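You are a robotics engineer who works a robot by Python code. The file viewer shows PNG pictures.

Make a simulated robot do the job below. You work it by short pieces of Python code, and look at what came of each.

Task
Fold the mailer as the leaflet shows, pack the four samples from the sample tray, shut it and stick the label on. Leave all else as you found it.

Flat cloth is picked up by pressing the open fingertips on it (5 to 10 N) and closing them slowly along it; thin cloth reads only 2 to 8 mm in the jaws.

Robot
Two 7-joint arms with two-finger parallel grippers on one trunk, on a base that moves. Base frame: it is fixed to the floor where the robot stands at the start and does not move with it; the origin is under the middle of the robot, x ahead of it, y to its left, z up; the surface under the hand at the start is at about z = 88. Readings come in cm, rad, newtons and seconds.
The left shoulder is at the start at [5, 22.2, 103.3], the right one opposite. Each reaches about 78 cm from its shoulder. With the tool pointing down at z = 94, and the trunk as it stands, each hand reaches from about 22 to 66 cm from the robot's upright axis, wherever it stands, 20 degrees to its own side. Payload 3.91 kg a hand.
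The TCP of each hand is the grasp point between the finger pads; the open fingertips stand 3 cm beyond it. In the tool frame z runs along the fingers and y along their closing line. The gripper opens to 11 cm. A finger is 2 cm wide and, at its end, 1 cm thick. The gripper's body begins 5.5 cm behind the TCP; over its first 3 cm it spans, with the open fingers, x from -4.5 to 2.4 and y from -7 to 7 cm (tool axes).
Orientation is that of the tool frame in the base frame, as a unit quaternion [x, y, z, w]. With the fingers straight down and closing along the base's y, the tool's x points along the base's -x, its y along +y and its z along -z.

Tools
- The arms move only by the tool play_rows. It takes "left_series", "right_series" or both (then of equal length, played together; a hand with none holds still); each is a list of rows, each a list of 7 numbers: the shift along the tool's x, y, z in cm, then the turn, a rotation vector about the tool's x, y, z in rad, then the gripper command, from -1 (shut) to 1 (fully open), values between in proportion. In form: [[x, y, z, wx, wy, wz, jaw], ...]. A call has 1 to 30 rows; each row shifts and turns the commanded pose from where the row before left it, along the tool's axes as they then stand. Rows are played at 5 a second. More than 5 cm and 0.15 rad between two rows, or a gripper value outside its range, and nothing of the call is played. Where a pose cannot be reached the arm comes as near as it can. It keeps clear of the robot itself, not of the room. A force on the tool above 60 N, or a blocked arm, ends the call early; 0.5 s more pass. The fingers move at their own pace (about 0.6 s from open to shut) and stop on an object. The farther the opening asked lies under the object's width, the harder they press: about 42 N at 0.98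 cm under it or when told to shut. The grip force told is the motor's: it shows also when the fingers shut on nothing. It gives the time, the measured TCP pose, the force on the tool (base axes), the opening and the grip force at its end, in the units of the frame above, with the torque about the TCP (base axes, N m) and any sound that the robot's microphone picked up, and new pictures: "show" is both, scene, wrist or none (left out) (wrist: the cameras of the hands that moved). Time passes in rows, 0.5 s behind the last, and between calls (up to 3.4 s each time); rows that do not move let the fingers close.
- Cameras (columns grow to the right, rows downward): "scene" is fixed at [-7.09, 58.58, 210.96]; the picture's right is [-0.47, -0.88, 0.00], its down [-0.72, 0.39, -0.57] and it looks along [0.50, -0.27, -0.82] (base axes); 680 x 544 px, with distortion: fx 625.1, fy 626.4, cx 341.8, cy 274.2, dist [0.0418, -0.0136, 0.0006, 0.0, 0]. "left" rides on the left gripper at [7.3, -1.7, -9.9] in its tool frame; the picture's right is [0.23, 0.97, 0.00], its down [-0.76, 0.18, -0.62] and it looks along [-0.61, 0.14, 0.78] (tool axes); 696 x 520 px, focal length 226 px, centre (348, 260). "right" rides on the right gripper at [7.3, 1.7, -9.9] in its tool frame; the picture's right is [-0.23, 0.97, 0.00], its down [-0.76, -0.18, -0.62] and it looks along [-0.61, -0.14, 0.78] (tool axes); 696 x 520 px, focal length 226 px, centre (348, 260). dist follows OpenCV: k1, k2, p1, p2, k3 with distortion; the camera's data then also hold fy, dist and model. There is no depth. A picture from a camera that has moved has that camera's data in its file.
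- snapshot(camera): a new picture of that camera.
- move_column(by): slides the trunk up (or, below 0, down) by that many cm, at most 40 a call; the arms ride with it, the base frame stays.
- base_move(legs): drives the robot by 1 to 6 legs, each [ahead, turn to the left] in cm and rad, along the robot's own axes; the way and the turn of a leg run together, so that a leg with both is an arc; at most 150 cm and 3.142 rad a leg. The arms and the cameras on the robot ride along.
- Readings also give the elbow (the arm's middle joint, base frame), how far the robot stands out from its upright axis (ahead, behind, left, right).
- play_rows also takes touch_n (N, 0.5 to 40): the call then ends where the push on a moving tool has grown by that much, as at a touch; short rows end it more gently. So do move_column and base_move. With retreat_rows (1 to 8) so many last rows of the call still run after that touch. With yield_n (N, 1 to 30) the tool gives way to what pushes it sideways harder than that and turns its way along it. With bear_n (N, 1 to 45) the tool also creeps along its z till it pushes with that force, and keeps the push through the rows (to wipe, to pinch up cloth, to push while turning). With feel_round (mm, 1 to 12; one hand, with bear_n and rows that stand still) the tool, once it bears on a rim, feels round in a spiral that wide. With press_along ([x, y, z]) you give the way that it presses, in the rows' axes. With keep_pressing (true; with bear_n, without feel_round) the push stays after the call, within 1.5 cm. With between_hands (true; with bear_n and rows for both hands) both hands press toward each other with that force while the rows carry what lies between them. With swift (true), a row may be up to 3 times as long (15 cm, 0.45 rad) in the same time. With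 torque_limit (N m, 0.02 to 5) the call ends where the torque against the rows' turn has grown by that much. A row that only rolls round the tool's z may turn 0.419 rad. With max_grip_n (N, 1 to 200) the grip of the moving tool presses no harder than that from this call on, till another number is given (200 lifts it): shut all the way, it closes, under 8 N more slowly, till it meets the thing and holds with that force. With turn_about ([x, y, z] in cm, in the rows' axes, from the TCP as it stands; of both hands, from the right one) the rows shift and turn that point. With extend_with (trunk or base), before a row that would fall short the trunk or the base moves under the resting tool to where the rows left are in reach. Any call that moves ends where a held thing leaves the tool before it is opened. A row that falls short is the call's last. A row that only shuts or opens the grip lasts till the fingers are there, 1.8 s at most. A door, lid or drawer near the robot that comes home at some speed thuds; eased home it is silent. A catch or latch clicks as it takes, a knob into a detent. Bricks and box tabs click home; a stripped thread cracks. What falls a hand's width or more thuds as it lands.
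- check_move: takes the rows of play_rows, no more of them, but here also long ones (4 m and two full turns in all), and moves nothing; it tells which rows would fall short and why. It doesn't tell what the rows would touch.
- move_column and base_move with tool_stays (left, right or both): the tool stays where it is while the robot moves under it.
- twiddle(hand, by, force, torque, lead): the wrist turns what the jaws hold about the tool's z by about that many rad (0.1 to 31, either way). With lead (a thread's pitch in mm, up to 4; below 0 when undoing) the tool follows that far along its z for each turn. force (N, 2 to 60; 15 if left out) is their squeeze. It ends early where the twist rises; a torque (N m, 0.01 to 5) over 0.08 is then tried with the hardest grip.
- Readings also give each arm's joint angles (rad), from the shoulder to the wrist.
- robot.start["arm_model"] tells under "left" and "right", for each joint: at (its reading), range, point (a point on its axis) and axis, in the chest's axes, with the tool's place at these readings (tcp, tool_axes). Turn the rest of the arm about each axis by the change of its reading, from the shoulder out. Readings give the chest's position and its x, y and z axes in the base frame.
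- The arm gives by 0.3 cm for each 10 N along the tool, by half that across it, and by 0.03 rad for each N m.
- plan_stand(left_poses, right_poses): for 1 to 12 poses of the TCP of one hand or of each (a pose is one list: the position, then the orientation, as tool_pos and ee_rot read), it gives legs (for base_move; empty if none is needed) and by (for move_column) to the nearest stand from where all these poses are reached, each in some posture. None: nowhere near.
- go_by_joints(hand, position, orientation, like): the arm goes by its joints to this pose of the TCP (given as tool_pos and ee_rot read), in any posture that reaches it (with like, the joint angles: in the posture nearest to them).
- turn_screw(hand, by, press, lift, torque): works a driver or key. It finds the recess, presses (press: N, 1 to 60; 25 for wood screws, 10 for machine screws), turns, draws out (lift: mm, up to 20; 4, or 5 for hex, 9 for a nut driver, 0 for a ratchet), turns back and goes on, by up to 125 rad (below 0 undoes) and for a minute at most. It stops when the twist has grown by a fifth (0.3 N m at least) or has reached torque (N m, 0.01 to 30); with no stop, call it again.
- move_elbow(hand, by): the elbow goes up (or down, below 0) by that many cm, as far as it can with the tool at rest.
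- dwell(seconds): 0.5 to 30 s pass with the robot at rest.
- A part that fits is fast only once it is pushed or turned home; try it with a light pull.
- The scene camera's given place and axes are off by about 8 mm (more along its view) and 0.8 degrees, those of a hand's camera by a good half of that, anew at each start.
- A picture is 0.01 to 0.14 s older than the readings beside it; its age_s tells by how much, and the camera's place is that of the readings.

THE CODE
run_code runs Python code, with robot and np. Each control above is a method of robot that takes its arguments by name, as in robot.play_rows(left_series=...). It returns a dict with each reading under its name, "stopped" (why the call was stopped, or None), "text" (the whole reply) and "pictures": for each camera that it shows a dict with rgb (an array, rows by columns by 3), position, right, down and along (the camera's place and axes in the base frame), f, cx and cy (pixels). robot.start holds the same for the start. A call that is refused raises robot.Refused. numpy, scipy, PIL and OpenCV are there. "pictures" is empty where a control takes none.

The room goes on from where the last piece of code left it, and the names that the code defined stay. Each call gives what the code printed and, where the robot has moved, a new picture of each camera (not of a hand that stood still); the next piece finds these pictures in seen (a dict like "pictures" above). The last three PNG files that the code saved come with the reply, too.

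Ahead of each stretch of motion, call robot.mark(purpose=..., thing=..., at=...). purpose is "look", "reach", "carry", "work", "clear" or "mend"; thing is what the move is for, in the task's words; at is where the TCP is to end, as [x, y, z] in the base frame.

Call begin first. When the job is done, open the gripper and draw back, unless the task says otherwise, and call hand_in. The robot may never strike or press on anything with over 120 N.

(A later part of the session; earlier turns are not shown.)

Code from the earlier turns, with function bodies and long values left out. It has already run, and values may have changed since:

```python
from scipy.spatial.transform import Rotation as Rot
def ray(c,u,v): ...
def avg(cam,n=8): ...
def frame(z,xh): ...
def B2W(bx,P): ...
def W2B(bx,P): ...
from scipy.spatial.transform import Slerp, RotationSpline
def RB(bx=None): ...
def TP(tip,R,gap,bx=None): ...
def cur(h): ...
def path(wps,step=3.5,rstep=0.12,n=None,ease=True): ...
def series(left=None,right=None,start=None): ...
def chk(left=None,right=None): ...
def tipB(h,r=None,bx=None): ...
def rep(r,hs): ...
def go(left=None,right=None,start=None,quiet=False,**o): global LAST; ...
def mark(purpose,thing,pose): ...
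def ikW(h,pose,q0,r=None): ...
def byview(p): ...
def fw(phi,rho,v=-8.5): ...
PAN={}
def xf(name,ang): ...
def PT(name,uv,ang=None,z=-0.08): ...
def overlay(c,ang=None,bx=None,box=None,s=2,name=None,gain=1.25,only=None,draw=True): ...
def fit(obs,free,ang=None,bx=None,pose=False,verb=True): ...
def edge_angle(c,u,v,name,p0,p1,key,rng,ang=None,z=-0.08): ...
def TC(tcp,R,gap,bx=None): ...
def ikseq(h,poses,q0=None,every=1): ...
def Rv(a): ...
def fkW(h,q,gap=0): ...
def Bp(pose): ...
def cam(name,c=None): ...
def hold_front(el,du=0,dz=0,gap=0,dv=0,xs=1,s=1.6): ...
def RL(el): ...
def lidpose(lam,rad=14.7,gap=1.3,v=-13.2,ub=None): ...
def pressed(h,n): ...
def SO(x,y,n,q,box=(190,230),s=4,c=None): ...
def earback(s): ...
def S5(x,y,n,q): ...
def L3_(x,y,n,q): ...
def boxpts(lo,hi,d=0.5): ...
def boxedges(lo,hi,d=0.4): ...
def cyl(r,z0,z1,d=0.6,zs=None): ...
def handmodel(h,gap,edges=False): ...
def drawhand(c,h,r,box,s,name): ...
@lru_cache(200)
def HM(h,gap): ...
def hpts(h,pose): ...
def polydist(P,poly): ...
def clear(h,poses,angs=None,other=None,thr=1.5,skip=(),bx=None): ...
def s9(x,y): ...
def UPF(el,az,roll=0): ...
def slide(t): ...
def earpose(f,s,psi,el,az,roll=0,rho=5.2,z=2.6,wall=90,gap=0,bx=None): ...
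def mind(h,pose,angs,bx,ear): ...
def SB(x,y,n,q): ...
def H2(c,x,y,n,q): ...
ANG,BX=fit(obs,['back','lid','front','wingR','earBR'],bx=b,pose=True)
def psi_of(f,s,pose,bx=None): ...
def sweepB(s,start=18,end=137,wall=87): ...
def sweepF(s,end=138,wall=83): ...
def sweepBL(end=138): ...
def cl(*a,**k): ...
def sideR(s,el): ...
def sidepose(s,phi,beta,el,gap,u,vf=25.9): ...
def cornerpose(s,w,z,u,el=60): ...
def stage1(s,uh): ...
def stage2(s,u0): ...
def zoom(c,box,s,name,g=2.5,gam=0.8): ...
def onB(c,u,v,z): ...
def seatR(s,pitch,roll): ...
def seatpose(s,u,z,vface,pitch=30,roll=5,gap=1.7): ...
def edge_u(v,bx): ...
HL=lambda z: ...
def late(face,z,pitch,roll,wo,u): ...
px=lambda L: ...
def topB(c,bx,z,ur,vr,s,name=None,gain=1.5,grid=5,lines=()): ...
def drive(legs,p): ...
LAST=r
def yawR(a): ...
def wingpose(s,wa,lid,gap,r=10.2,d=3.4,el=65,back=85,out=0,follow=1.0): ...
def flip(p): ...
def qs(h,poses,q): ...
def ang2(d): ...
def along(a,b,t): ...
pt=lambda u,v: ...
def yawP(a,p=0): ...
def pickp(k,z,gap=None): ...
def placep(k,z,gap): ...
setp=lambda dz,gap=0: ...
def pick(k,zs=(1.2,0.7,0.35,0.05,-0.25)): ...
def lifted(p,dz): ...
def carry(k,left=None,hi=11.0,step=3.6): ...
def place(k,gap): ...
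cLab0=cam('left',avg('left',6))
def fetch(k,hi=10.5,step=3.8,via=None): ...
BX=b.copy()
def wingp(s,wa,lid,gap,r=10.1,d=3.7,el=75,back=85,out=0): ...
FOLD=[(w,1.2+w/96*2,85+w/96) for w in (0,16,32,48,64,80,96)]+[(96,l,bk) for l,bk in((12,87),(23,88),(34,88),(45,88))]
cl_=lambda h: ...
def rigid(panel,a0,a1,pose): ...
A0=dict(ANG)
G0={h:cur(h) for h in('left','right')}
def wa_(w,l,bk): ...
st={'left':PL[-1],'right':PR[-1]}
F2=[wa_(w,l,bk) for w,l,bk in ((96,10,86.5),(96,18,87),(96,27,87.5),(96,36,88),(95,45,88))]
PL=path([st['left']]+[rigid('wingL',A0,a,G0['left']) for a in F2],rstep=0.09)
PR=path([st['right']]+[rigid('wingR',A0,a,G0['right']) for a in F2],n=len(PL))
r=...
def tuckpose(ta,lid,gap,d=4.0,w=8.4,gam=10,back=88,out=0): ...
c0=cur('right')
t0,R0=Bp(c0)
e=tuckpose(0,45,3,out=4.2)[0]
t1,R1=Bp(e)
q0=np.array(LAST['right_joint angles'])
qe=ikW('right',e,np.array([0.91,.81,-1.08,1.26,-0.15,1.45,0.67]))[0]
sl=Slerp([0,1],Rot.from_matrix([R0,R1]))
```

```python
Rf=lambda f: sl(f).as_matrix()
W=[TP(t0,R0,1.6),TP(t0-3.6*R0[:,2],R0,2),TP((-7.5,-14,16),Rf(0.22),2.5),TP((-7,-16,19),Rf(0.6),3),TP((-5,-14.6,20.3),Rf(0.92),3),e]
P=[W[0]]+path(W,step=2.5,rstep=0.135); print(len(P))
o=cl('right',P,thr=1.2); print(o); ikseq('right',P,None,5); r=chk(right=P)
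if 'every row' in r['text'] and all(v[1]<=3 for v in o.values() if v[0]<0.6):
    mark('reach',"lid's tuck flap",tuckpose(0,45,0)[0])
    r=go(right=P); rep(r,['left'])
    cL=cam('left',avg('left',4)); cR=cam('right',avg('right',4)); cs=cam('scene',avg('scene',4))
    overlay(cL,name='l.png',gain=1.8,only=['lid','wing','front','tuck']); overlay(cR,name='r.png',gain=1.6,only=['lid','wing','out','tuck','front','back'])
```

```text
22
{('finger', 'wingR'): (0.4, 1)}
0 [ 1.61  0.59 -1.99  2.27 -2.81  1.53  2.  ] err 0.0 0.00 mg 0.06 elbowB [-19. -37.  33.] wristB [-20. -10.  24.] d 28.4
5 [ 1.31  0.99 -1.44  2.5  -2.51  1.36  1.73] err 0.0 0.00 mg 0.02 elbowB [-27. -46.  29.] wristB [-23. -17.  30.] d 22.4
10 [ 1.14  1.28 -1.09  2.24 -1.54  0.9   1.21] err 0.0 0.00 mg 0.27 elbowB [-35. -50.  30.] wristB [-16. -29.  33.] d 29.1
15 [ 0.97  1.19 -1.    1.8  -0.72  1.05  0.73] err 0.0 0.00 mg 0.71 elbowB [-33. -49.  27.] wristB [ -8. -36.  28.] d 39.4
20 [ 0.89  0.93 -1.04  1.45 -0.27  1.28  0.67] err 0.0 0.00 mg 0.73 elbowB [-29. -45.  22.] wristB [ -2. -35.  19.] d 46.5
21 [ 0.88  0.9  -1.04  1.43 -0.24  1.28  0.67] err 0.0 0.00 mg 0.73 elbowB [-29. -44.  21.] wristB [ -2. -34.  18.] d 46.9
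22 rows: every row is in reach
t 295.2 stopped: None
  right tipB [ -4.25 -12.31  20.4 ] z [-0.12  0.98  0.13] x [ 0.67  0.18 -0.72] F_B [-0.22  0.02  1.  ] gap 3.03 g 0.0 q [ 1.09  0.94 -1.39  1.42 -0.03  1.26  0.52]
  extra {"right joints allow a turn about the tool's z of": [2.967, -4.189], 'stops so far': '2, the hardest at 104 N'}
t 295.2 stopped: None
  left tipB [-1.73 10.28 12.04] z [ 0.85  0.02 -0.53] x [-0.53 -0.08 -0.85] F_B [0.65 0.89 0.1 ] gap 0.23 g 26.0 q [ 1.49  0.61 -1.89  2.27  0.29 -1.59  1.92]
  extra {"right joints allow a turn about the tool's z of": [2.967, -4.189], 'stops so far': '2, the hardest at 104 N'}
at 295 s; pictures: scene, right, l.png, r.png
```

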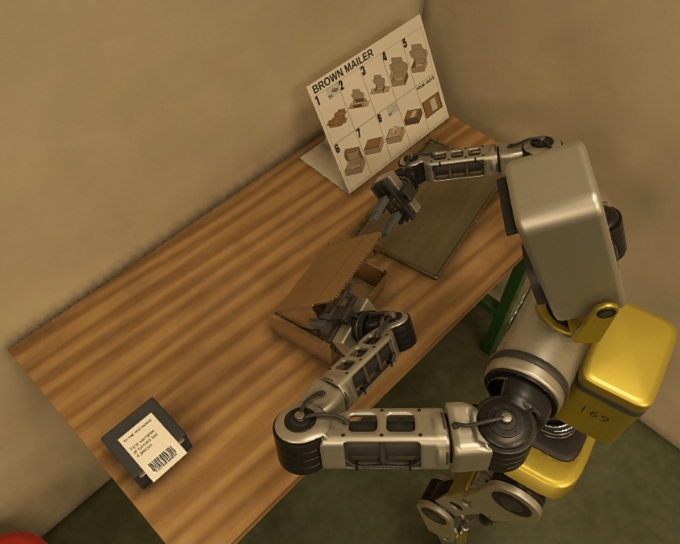

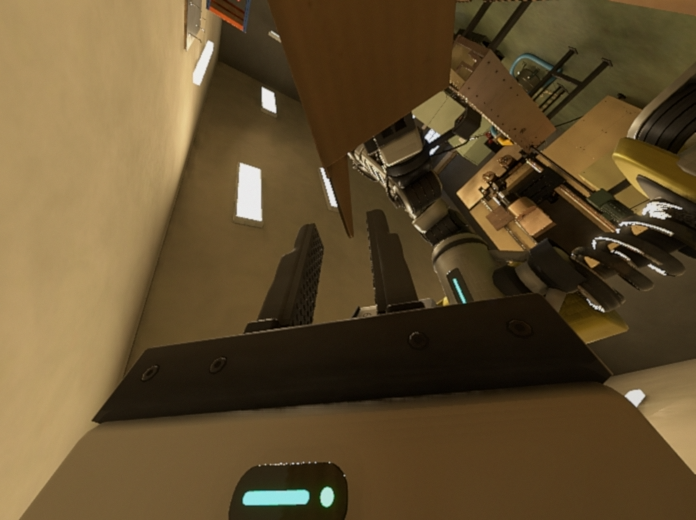

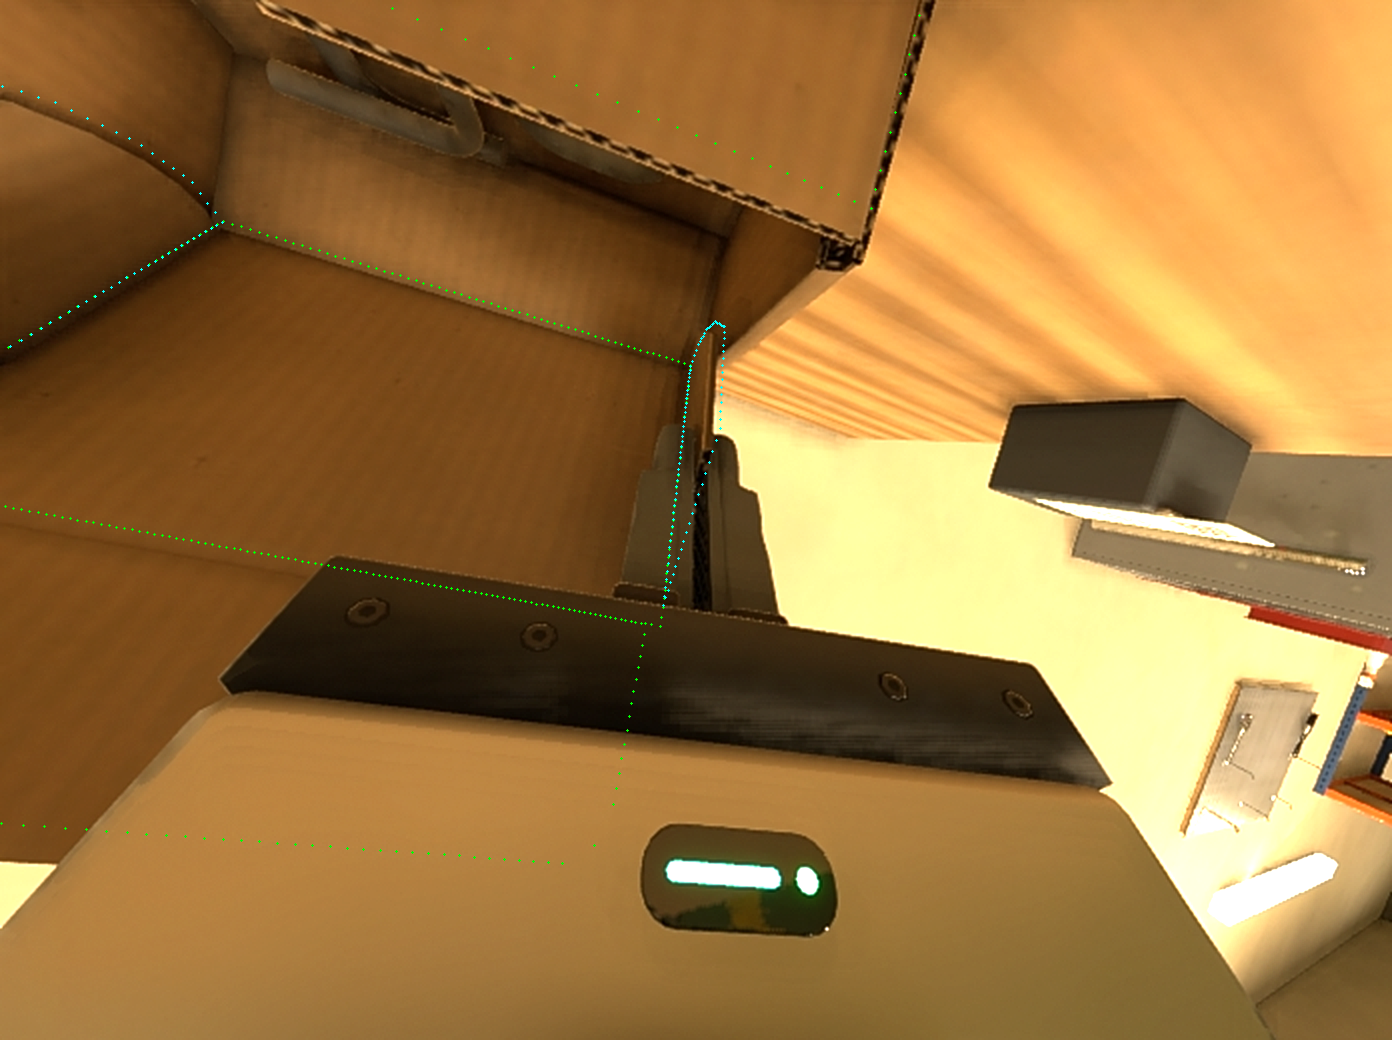

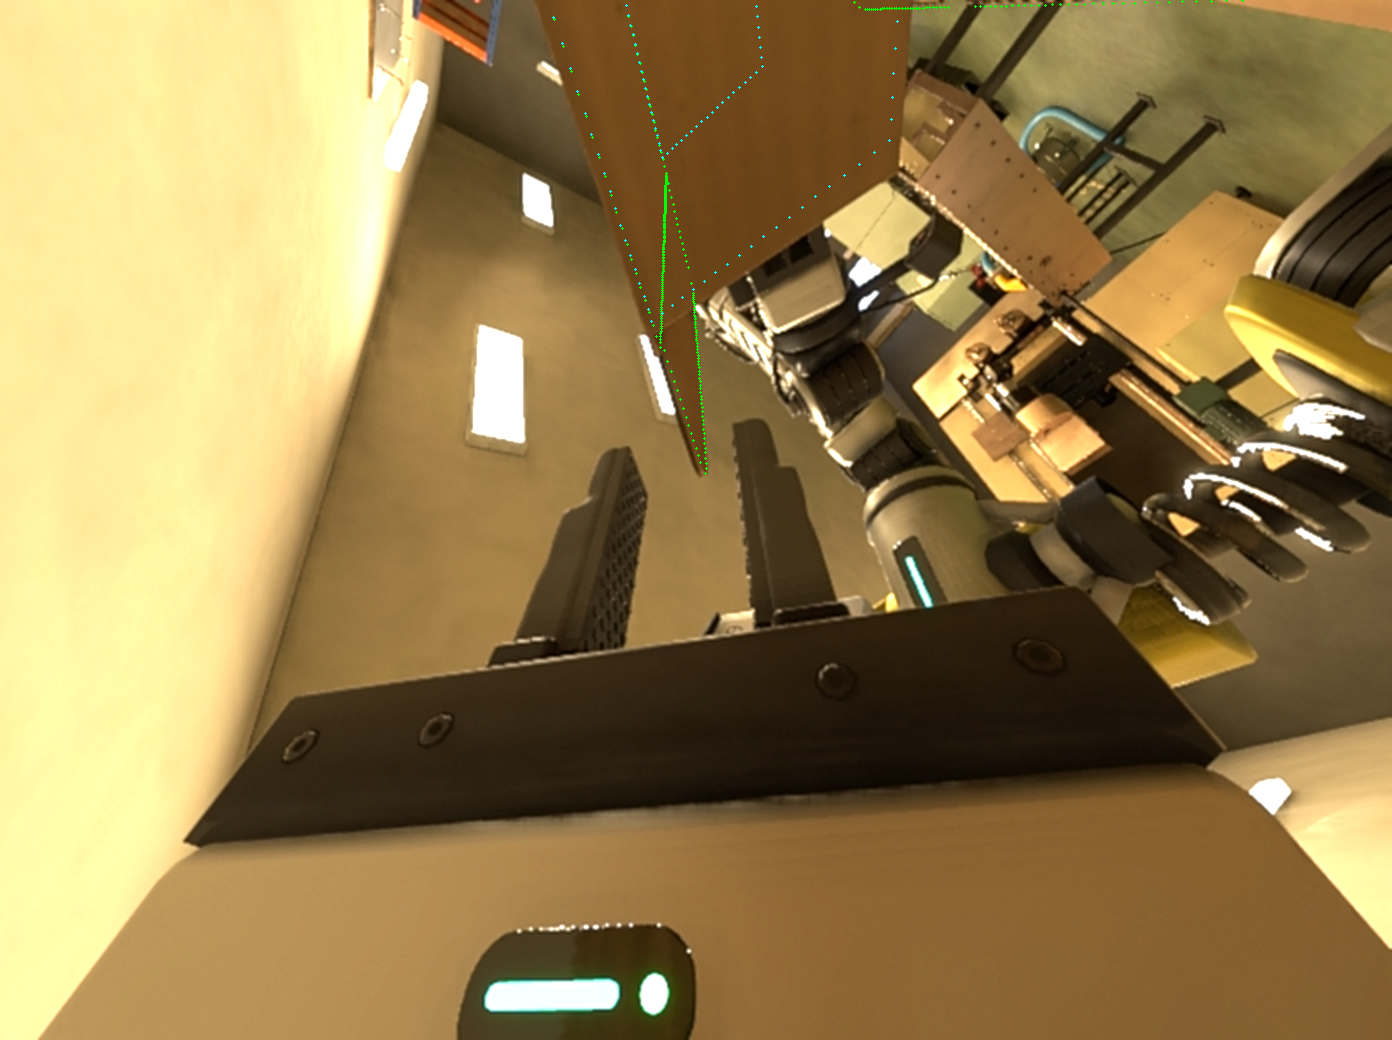

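```python
cR=cam('right',avg('right',10)); cL=cam('left',avg('left',10))
zoom(cR,(290,60,470,260),6,'r.png',3.2); zoom(cL,(0,90,380,440),3,'l.png',3.0)
print(W2B(BX,np.array(cR['position'])),W2B(BX,np.array(cL['position'])))
```

```text
[  0.5  -23.3   12.19] [-16.8    7.98  12.95]
at 295 s; pictures: r.png, l.png
```

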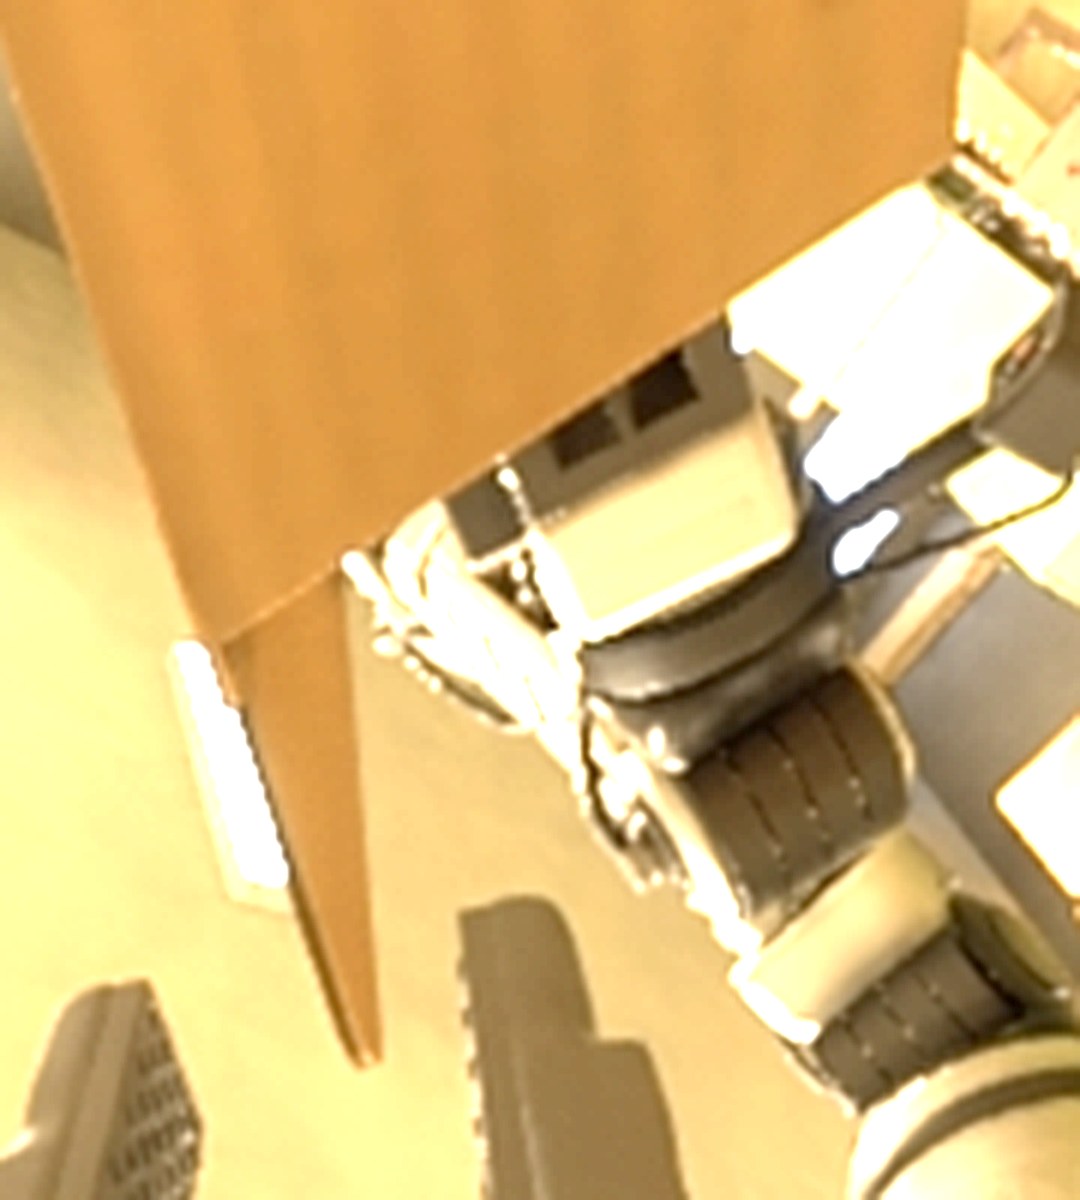

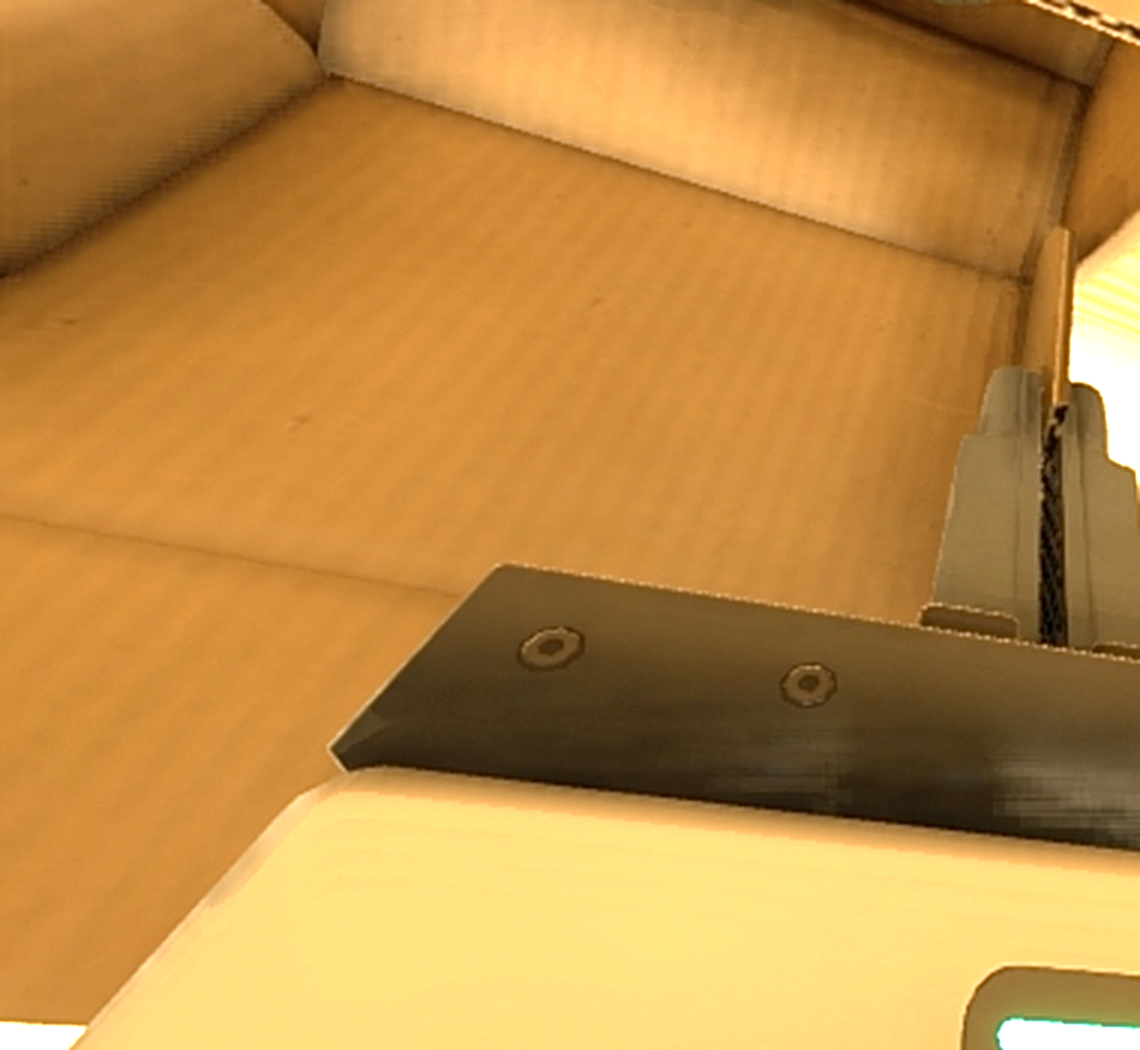

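```python
def onV(c,u,v,vv):
    o=W2B(BX,np.array(c['position'])); d=RB().T@ray(c,u,v); return o+d*(vv-o[1])/d[1]
zr=lambda u,v:(290+u/6-0.42,60+v/6-0.42); zl=lambda u,v:(u/3-0.33,90+v/3-0.33)
pts={'wing root outer':onV(cR,*zr(212,648),-10.9),'lid edge far':onV(cR,*zr(0,45),-10.9),'wing corner':onV(cR,*zr(955,155),-11.0),'notch':onV(cR,*zr(243,705),-10.5),'tuck tip':onV(cR,*zr(368,1065),-9.6),'tuck far tip':onV(cR,*zr(343,575),0)}
for k,p in pts.items(): print(k,p.round(2))
print('model: crease',PT('lid',(30,-10.77)).round(2),'wing root',PT('wingR',(29.2,-10.77)).round(2),'corner',PT('wingR',(26.8,-17.05)).round(2),'tip',PT('tuck',(36.5,-9)).round(2),'hinge',PT('lid',(15.08,0)).round(2),'far',PT('lid',(25,-10.77)).round(2))
oL=W2B(BX,np.array(cL['position']))
def side(u,v): d=RB().T@ray(cL,u,v); return np.degrees(np.arctan2(d[2],d[0]))
def sidem(p): return np.degrees(np.arctan2(p[2]-oL[2],p[0]-oL[0])),np.hypot(p[2]-oL[2],p[0]-oL[0])
for n,uv,m in (('hinge',[zl(332,75),zl(1020,283)],PT('lid',(15.08,0),z=0.13)),('crease',[zl(0,515),zl(460,597)],PT('lid',(30,0),z=0.13)),('tip',[zl(0,1020),zl(85,1023)],PT('tuck',(36.5,0),z=0.0)),('front top',[(135,5),(428,124)],PT('front',(-15.04,0))),('floor back',[(117,26),(362,119)],np.array([7.65,0,0.13]))):
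    a_,d_=sidem(m); print(n,[round(side(*q),2) for q in uv],'model %.2f dist %.1f'%(a_,d_),'off cm',[round(np.radians(side(*q)-a_)*d_,2) for q in uv])
print('hinge ends',onV(cL,*zl(332,75),-10.64).round(2),'floor BR',onV(cL,117,26,-10.95).round(2),'notch',onV(cL,131,4,1.1).round(2),'corner',onV(cL,433,125,11.7).round(2))
```

```text
wing root outer [ -1.69 -10.9   17.87]
lid edge far [  1.44 -10.9   14.63]
wing corner [ -4.92 -11.    11.82]
notch [ -2.28 -10.5   18.44]
tuck tip [-6.25 -9.6  22.79]
tuck far tip [-5.03  0.   20.65]
model: crease [ -2.14 -10.77  18.13] wing root [ -1.6  -10.77  17.54] corner [ -4.55 -10.55  11.51] tip [-6.57 -9.   22.88] hinge [8.03 0.   7.22] far [  1.27 -10.77  14.47]
hinge [np.float64(-12.22), np.float64(-12.34)] model -13.40 dist 25.4 off cm [np.float64(0.52), np.float64(0.47)]
crease [np.float64(20.98), np.float64(21.03)] model 19.13 dist 15.4 off cm [np.float64(0.5), np.float64(0.51)]
tip [np.float64(46.31), np.float64(46.24)] model 44.17 dist 14.2 off cm [np.float64(0.53), np.float64(0.51)]
front top [np.float64(-30.6), np.float64(-30.13)] model -33.80 dist 10.4 off cm [np.float64(0.58), np.float64(0.67)]
floor back [np.float64(-26.86), np.float64(-26.66)] model -27.68 dist 27.6 off cm [np.float64(0.4), np.float64(0.49)]
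hinge ends [  7.79 -10.64   7.63] floor BR [  7.62 -10.95   0.59] notch [-7.56  1.1   7.51] corner [-8.17 11.7   7.91]
at 295 s; pictures: none, as the robot has not moved
```

```python
BX[2]=88.44; ANG.update(lid=45.5)
zoom(cLab0,(470,50,696,250),5,'l.png',1.2,1.0); cs=cam('scene',avg('scene',10)); zoom(cs,(90,385,210,500),9,'s.png',1.3,1.0); zoom(cL,(480,180,660,290),6,'l2.png',1.4,0.9)
```

```text
at 295 s; pictures: l.png, s.png, l2.png
```

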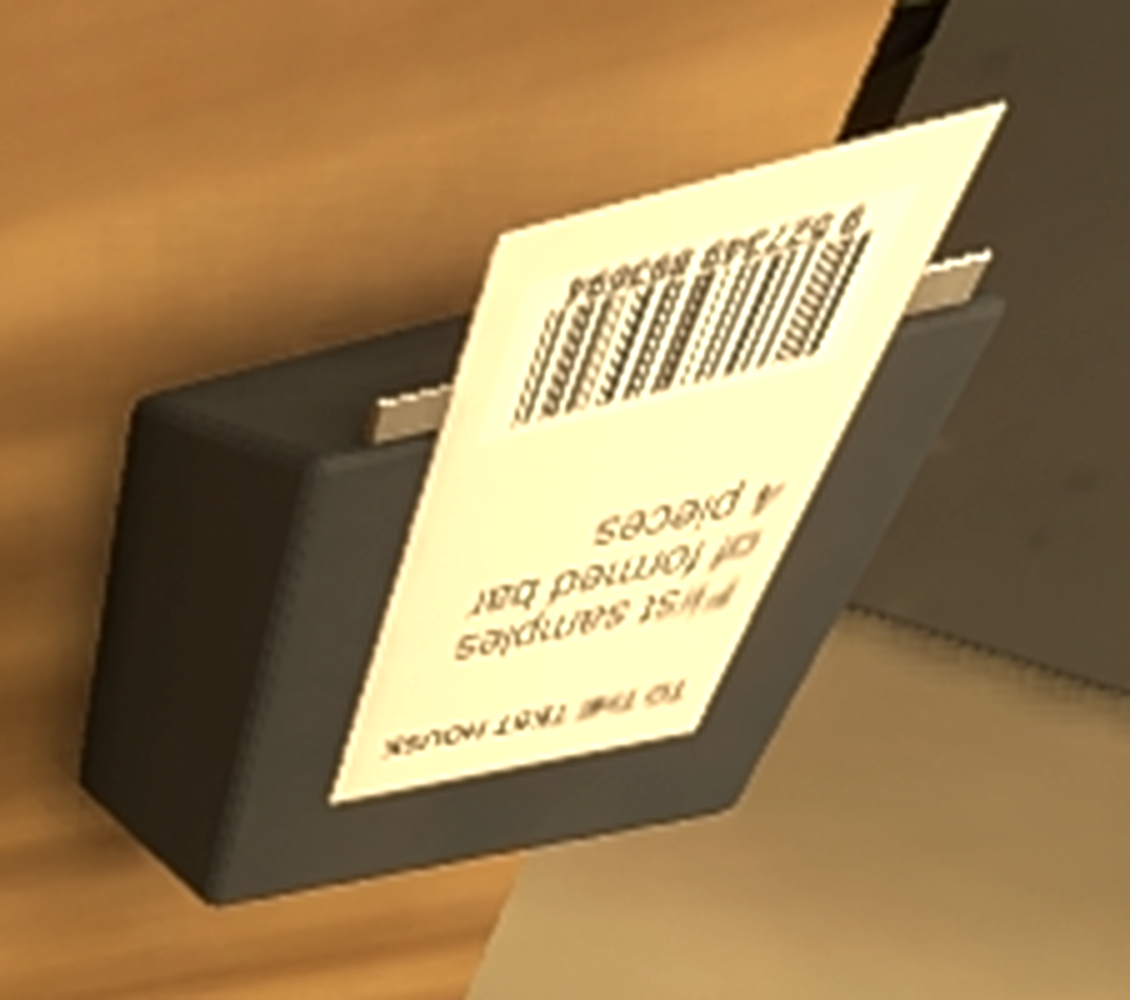

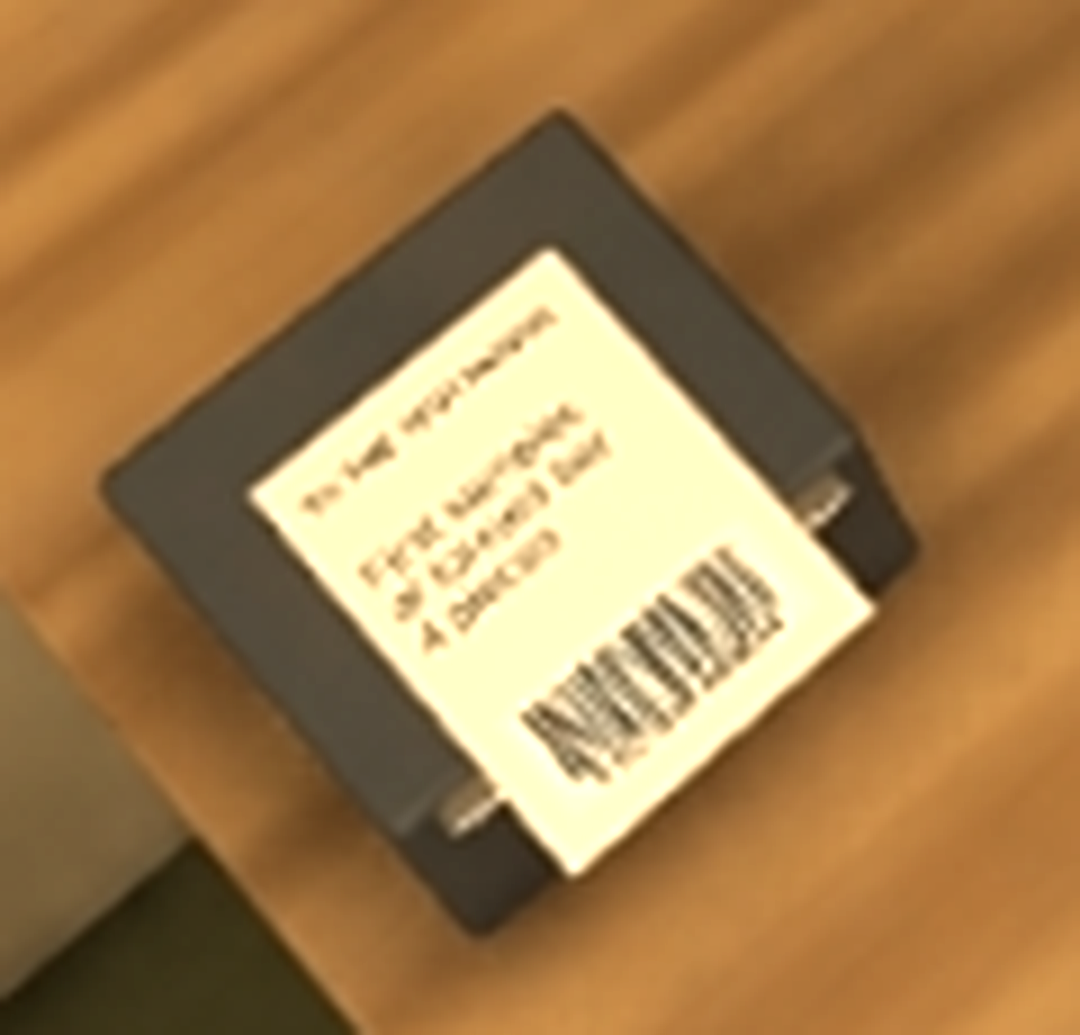

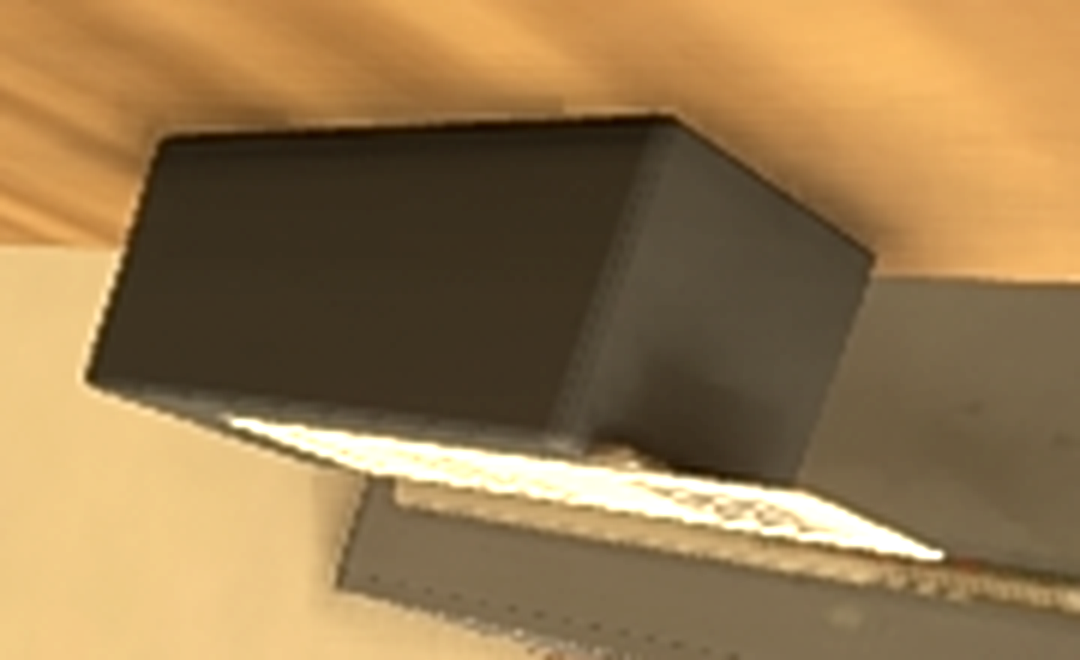

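```python
cs_=cam('scene'); cR=cam('right'); cL_=cam('left')
overlay(cs_,box=(130,190,400,460),s=4,name='a.png',only=['lid','tuck','wing','front','back'])
overlay(cR,s=2,name='b.png',only=['lid','tuck','wing','front','back'])
overlay(cL_,s=2,name='c.png',only=['lid','tuck','wing','front','back'])
print({k:(v[0],v[1],v[2],np.round(v[3],2).tolist()) for k,v in PAN.items() if k in('tuck','lid','wingL','wingR','front','back','outL','stripL','innL','earFL')})
```

```text
{'front': ('base', (-7.78, 0), (-1, 0), [[-7.78, -11.58], [-15.04, -11.58], [-15.04, -1.1], [-14.49, -0.95], [-14.09, -0.55], [-13.94, -0.0], [-14.09, 0.55], [-14.49, 0.95], [-15.04, 1.1], [-15.04, 11.58], [-7.78, 11.58]]), 'back': ('base', (7.78, 0), (1, 0), [[7.78, -11.58], [15.08, -11.58], [15.08, 11.58], [7.78, 11.58]]), 'lid': ('back', (15.08, 0), (1, 0), [[15.08, -10.77], [30.0, -10.77], [30.0, 10.77], [15.08, 10.77]]), 'tuck': ('lid', (30.0, 0), (1, 0), [[30.0, -10.25], [35.2, -10.05], [36.1, -9.7], [36.5, -9.0], [36.5, 9.0], [36.1, 9.7], [35.2, 10.05], [30.0, 10.25]]), 'earFL': ('front', (0, 11.58), (0, 1), [[-8.06, 11.58], [-8.06, 18.4], [-8.5, 18.8], [-13.27, 18.75], [-14.55, 16.25], [-14.85, 11.58]]), 'outL': ('base', (0, 11.85), (0, 1), [[-7.75, 11.85], [-7.87, 12.4], [-7.87, 19.17], [7.87, 19.17], [7.87, 12.4], [7.75, 11.85]]), 'stripL': ('outL', (0, 19.17), (0, 1), [[-7.47, 19.17], [-7.44, 19.97], [7.44, 19.97], [7.47, 19.17]]), 'innL': ('stripL', (0, 19.97), (0, 1), [[-7.44, 19.97], [-7.05, 26.9], [-5.45, 26.9], [-5.3, 27.15], [-2.85, 27.15], [-2.7, 26.9], [2.7, 26.9], [2.85, 27.15], [5.3, 27.15], [5.45, 26.9], [7.05, 26.9], [7.44, 19.97]]), 'wingL': ('lid', (0, 10.77), (0, 1), [[15.15, 10.77], [15.72, 12.49], [17.04, 14.1], [19.09, 15.71], [21.71, 17.07], [26.8, 17.05], [29.2, 10.77]]), 'wingR':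 ('lid', (0, -10.77), (0, -1), [[15.15, -10.77], [15.72, -12.49], [17.04, -14.1], [19.09, -15.71], [21.71, -17.07], [26.8, -17.05], [29.2, -10.77]])}
at 295 s; pictures: a.png, b.png, c.png
```

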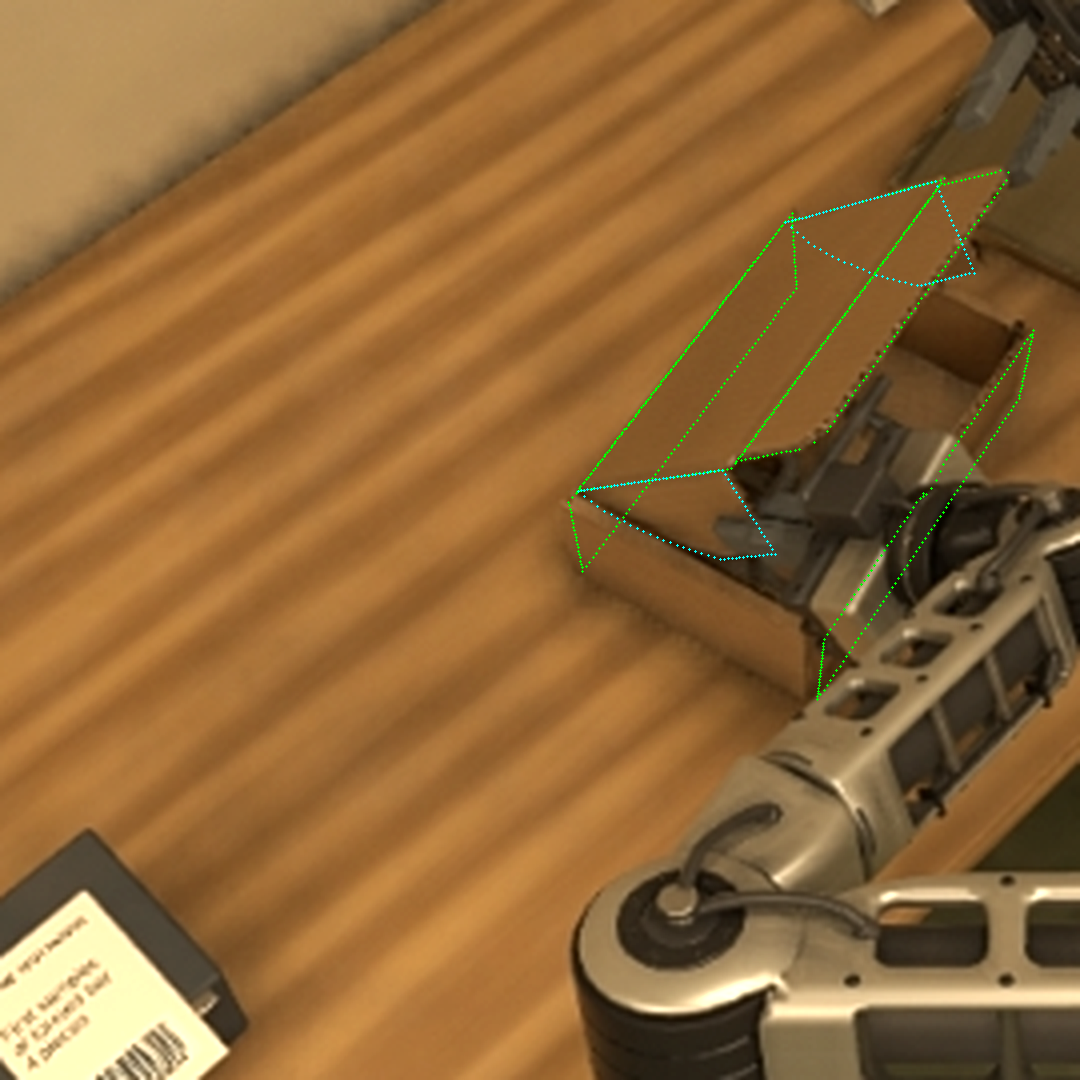

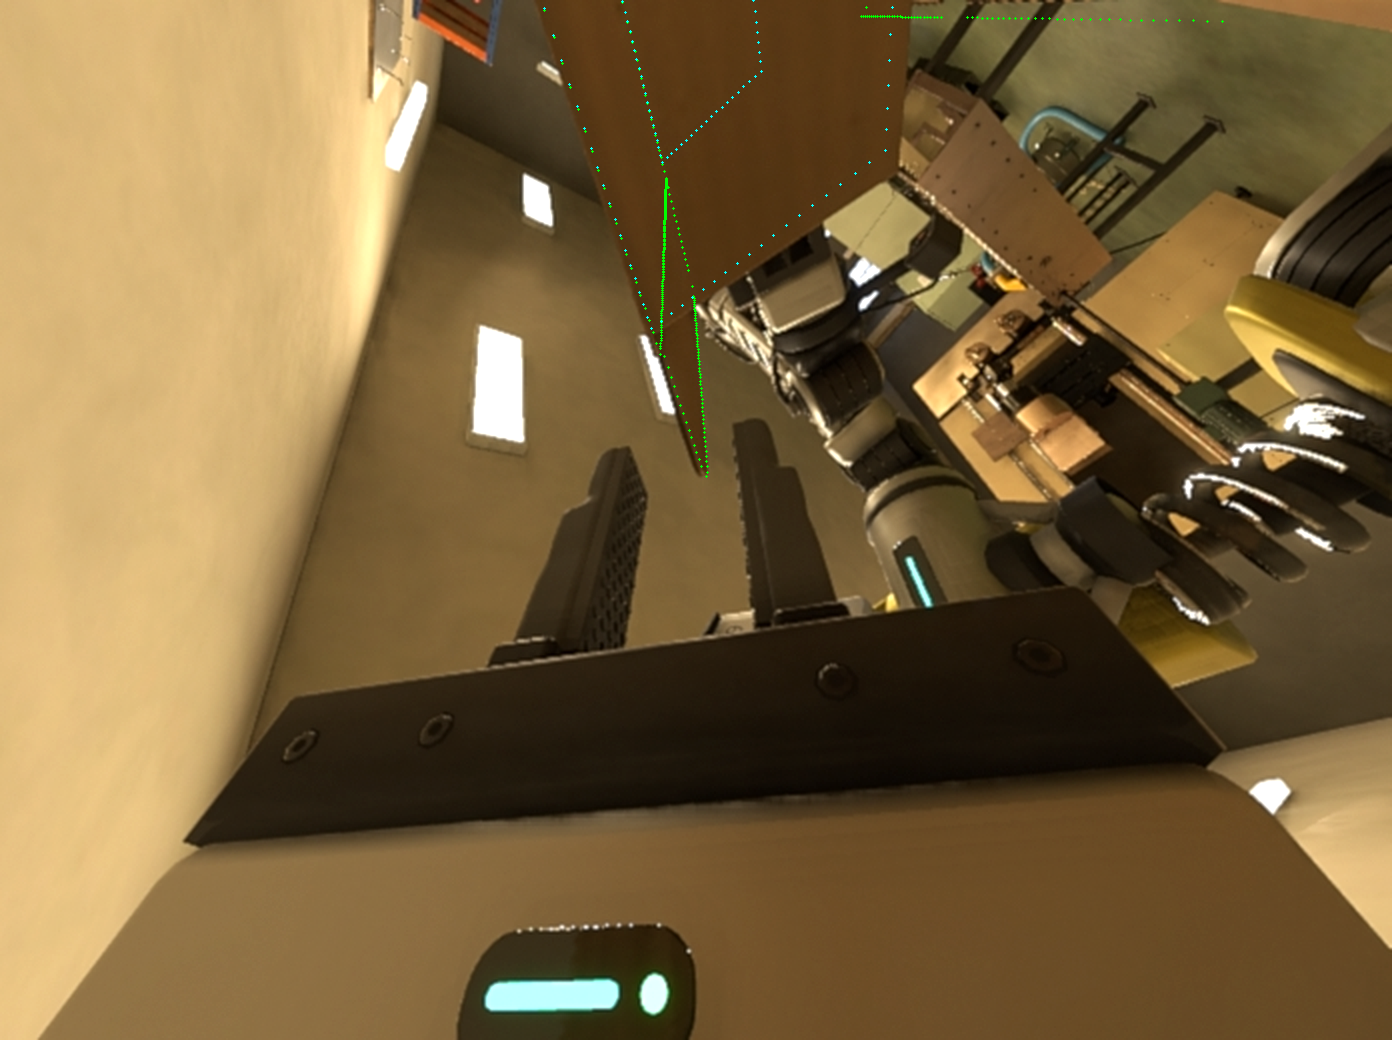

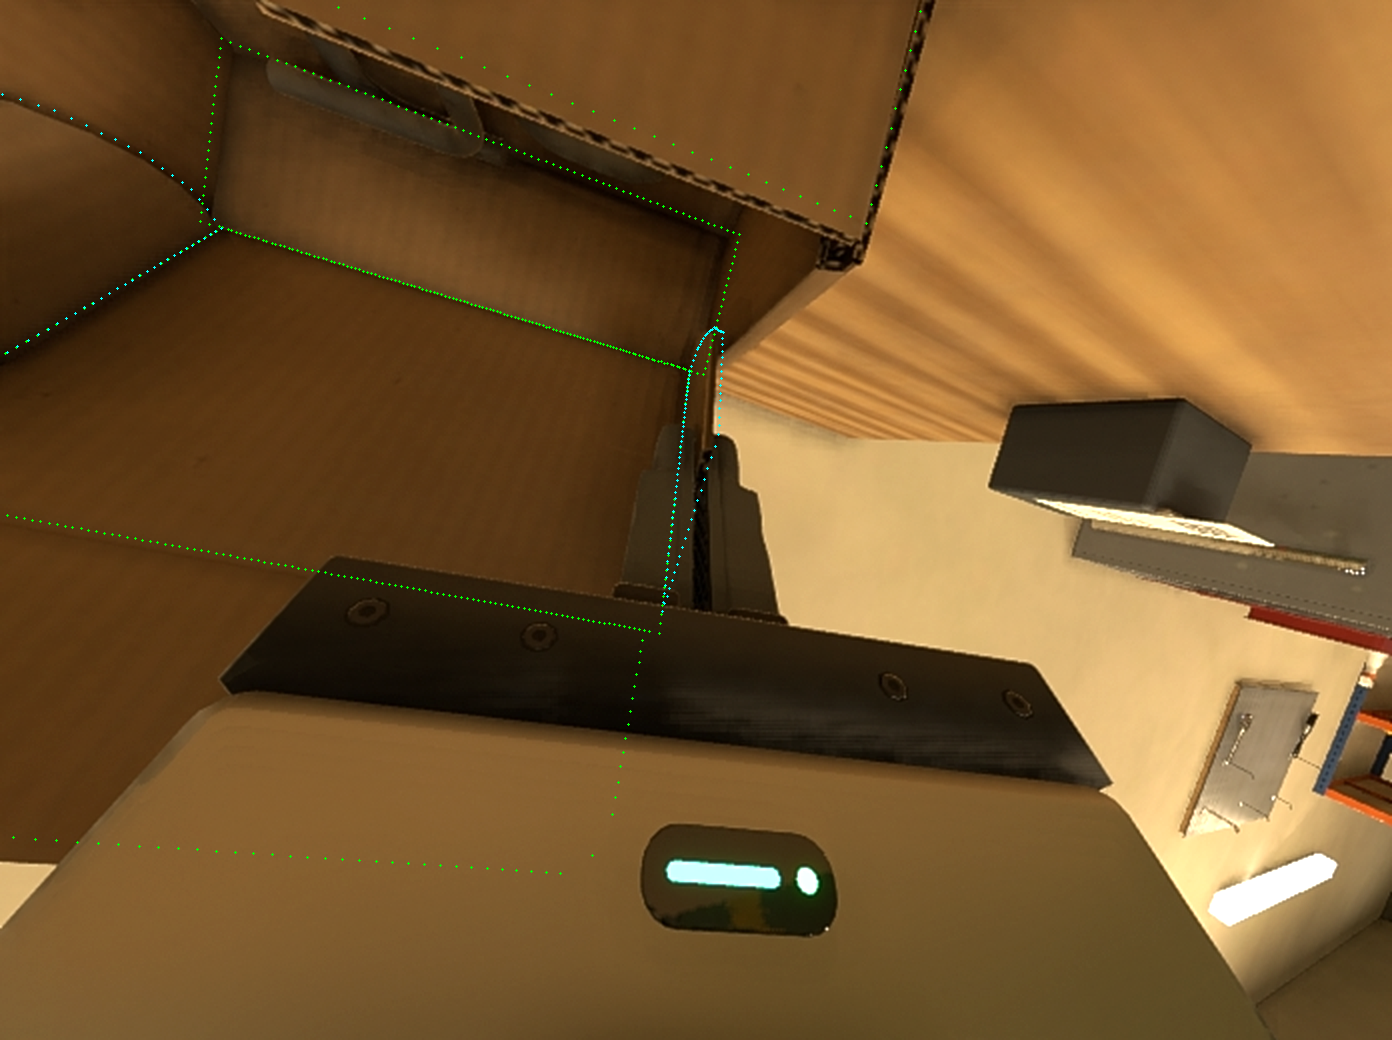

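```python
g0,a0_=tuckpose(0,45.5,3.0,d=4.1)
print('tip target',np.round(W2B(BX,g0[0]+3*g0[1][:,2]),2),'now',np.round(tipB('right'),2))
ap=path([cur('right'),g0],step=1.2)
chk(right=ap); clear('right',ap)
seq=[(0,45.5),(25,46),(50,48),(75,53),(98,60),(103,68),(103,71),(100,73)]
PS=[];AS=[]
for ta,li in seq:
    p,a=tuckpose(ta,li,0.25,d=4.1); PS.append(p);AS.append(a)
    e=PT('tuck',(36.5,0),a)
    print(ta,li,'tip',np.round(W2B(BX,p[0]+3*p[1][:,2]),2),'edge',np.round(e,2),{k:v for k,v in cl('right',[p],angs=[a],thr=1.2).items() if k[1]!='tuck'})
```

```text
tip target [-5.06 -8.4  21.01] now [ -4.25 -12.31  20.12]
5 rows: every row is in reach
right clearance (cm,row): {'finger-tuck': (1.4, 4)}
0 45.5 tip [-5.06 -8.4  21.01] edge [-6.71  0.   22.75] {}
25 46 tip [-6.16 -8.4  19.42] edge [-8.4   0.   20.28] {}
50 48 tip [-6.78 -8.4  17.15] edge [-9.16  0.   16.9 ] {}
75 53 tip [-6.88 -8.4  14.2 ] edge [-8.82  0.   12.78] {('finger', 'wingR'): (1.1, 0)}
98 60 tip [-6.29 -8.4  11.38] edge [-7.26  0.    9.18] {('finger', 'wingR'): (0.3, 0)}
103 68 tip [-6.38 -8.4   9.26] edge [-6.84  0.    6.9 ] {('finger', 'stripR'): (1.2, 0), ('finger', 'innR'): (1.2, 0), ('finger', 'wingR'): (0.0, 0)}
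103 71 tip [-6.46 -8.4   8.5 ] edge [-6.8   0.    6.13] {('finger', 'front'): (0.6, 0), ('finger', 'earFR'): (0.8, 0), ('finger', 'outR'): (0.6, 0), ('finger', 'stripR'): (0.4, 0), ('finger', 'innR'): (0.4, 0), ('finger', 'wingR'): (0.0, 0)}
100 73 tip [-6.71 -8.4   8.02] edge [-7.09  0.    5.65] {('finger', 'front'): (0.2, 0), ('finger', 'earFR'): (0.3, 0), ('finger', 'outR'): (0.1, 0), ('finger', 'stripR'): (-0.0, 0), ('finger', 'innR'): (-0.0, 0), ('finger', 'wingR'): (0.2, 0)}
at 295 s; pictures: scene
```

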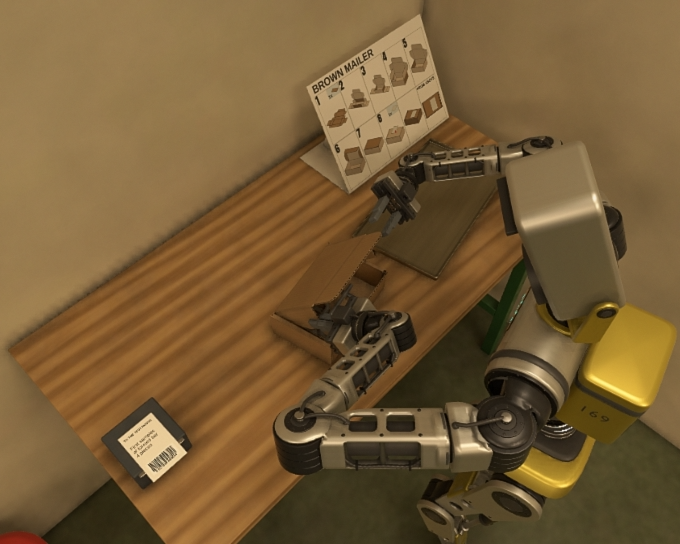

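```python
mark('reach','tuck flap of the mailer lid',g0)
r=go(right=ap,touch_n=3)
if not r['stopped']:
    g1=(g0[0],g0[1],-1.0)
    r=go(right=[g1,g1],start={'right':g0},max_grip_n=32)
print(np.round(tipB('right'),2), np.round(tipB('left'),2))
```

```text
t 297.7 stopped: None
  right tipB [-5.12 -8.51 20.89] z [-0.12  0.98  0.13] x [ 0.68  0.17 -0.72] F_B [ 0.1  -0.41  0.1 ] gap 3.03 g 0.1 q [ 1.09  0.92 -1.38  1.53 -0.04  1.13  0.52]
  extra {"right joints allow a turn about the tool's z of": [2.967, -4.189], 'stops so far': '2, the hardest at 104 N'}
t 299.3 stopped: None
  right tipB [-5.07 -8.52 20.87] z [-0.11  0.99  0.13] x [ 0.68  0.17 -0.71] F_B [2.71 0.83 1.2 ] gap 0.17 g 42.8 q [ 1.09  0.92 -1.37  1.53 -0.04  1.13  0.51]
  extra {'left_mean force': [-0.65, 0.56, 0.63], 'right_mean force': [0.77, 0.51, 0.37], "right joints allow a turn about the tool's z of": [2.967, -4.189], 'stops so far': '2, the hardest at 104 N'}
[-5.07 -8.52 20.87] [-1.74 10.27 11.72]
at 299 s; pictures: scene, right
```

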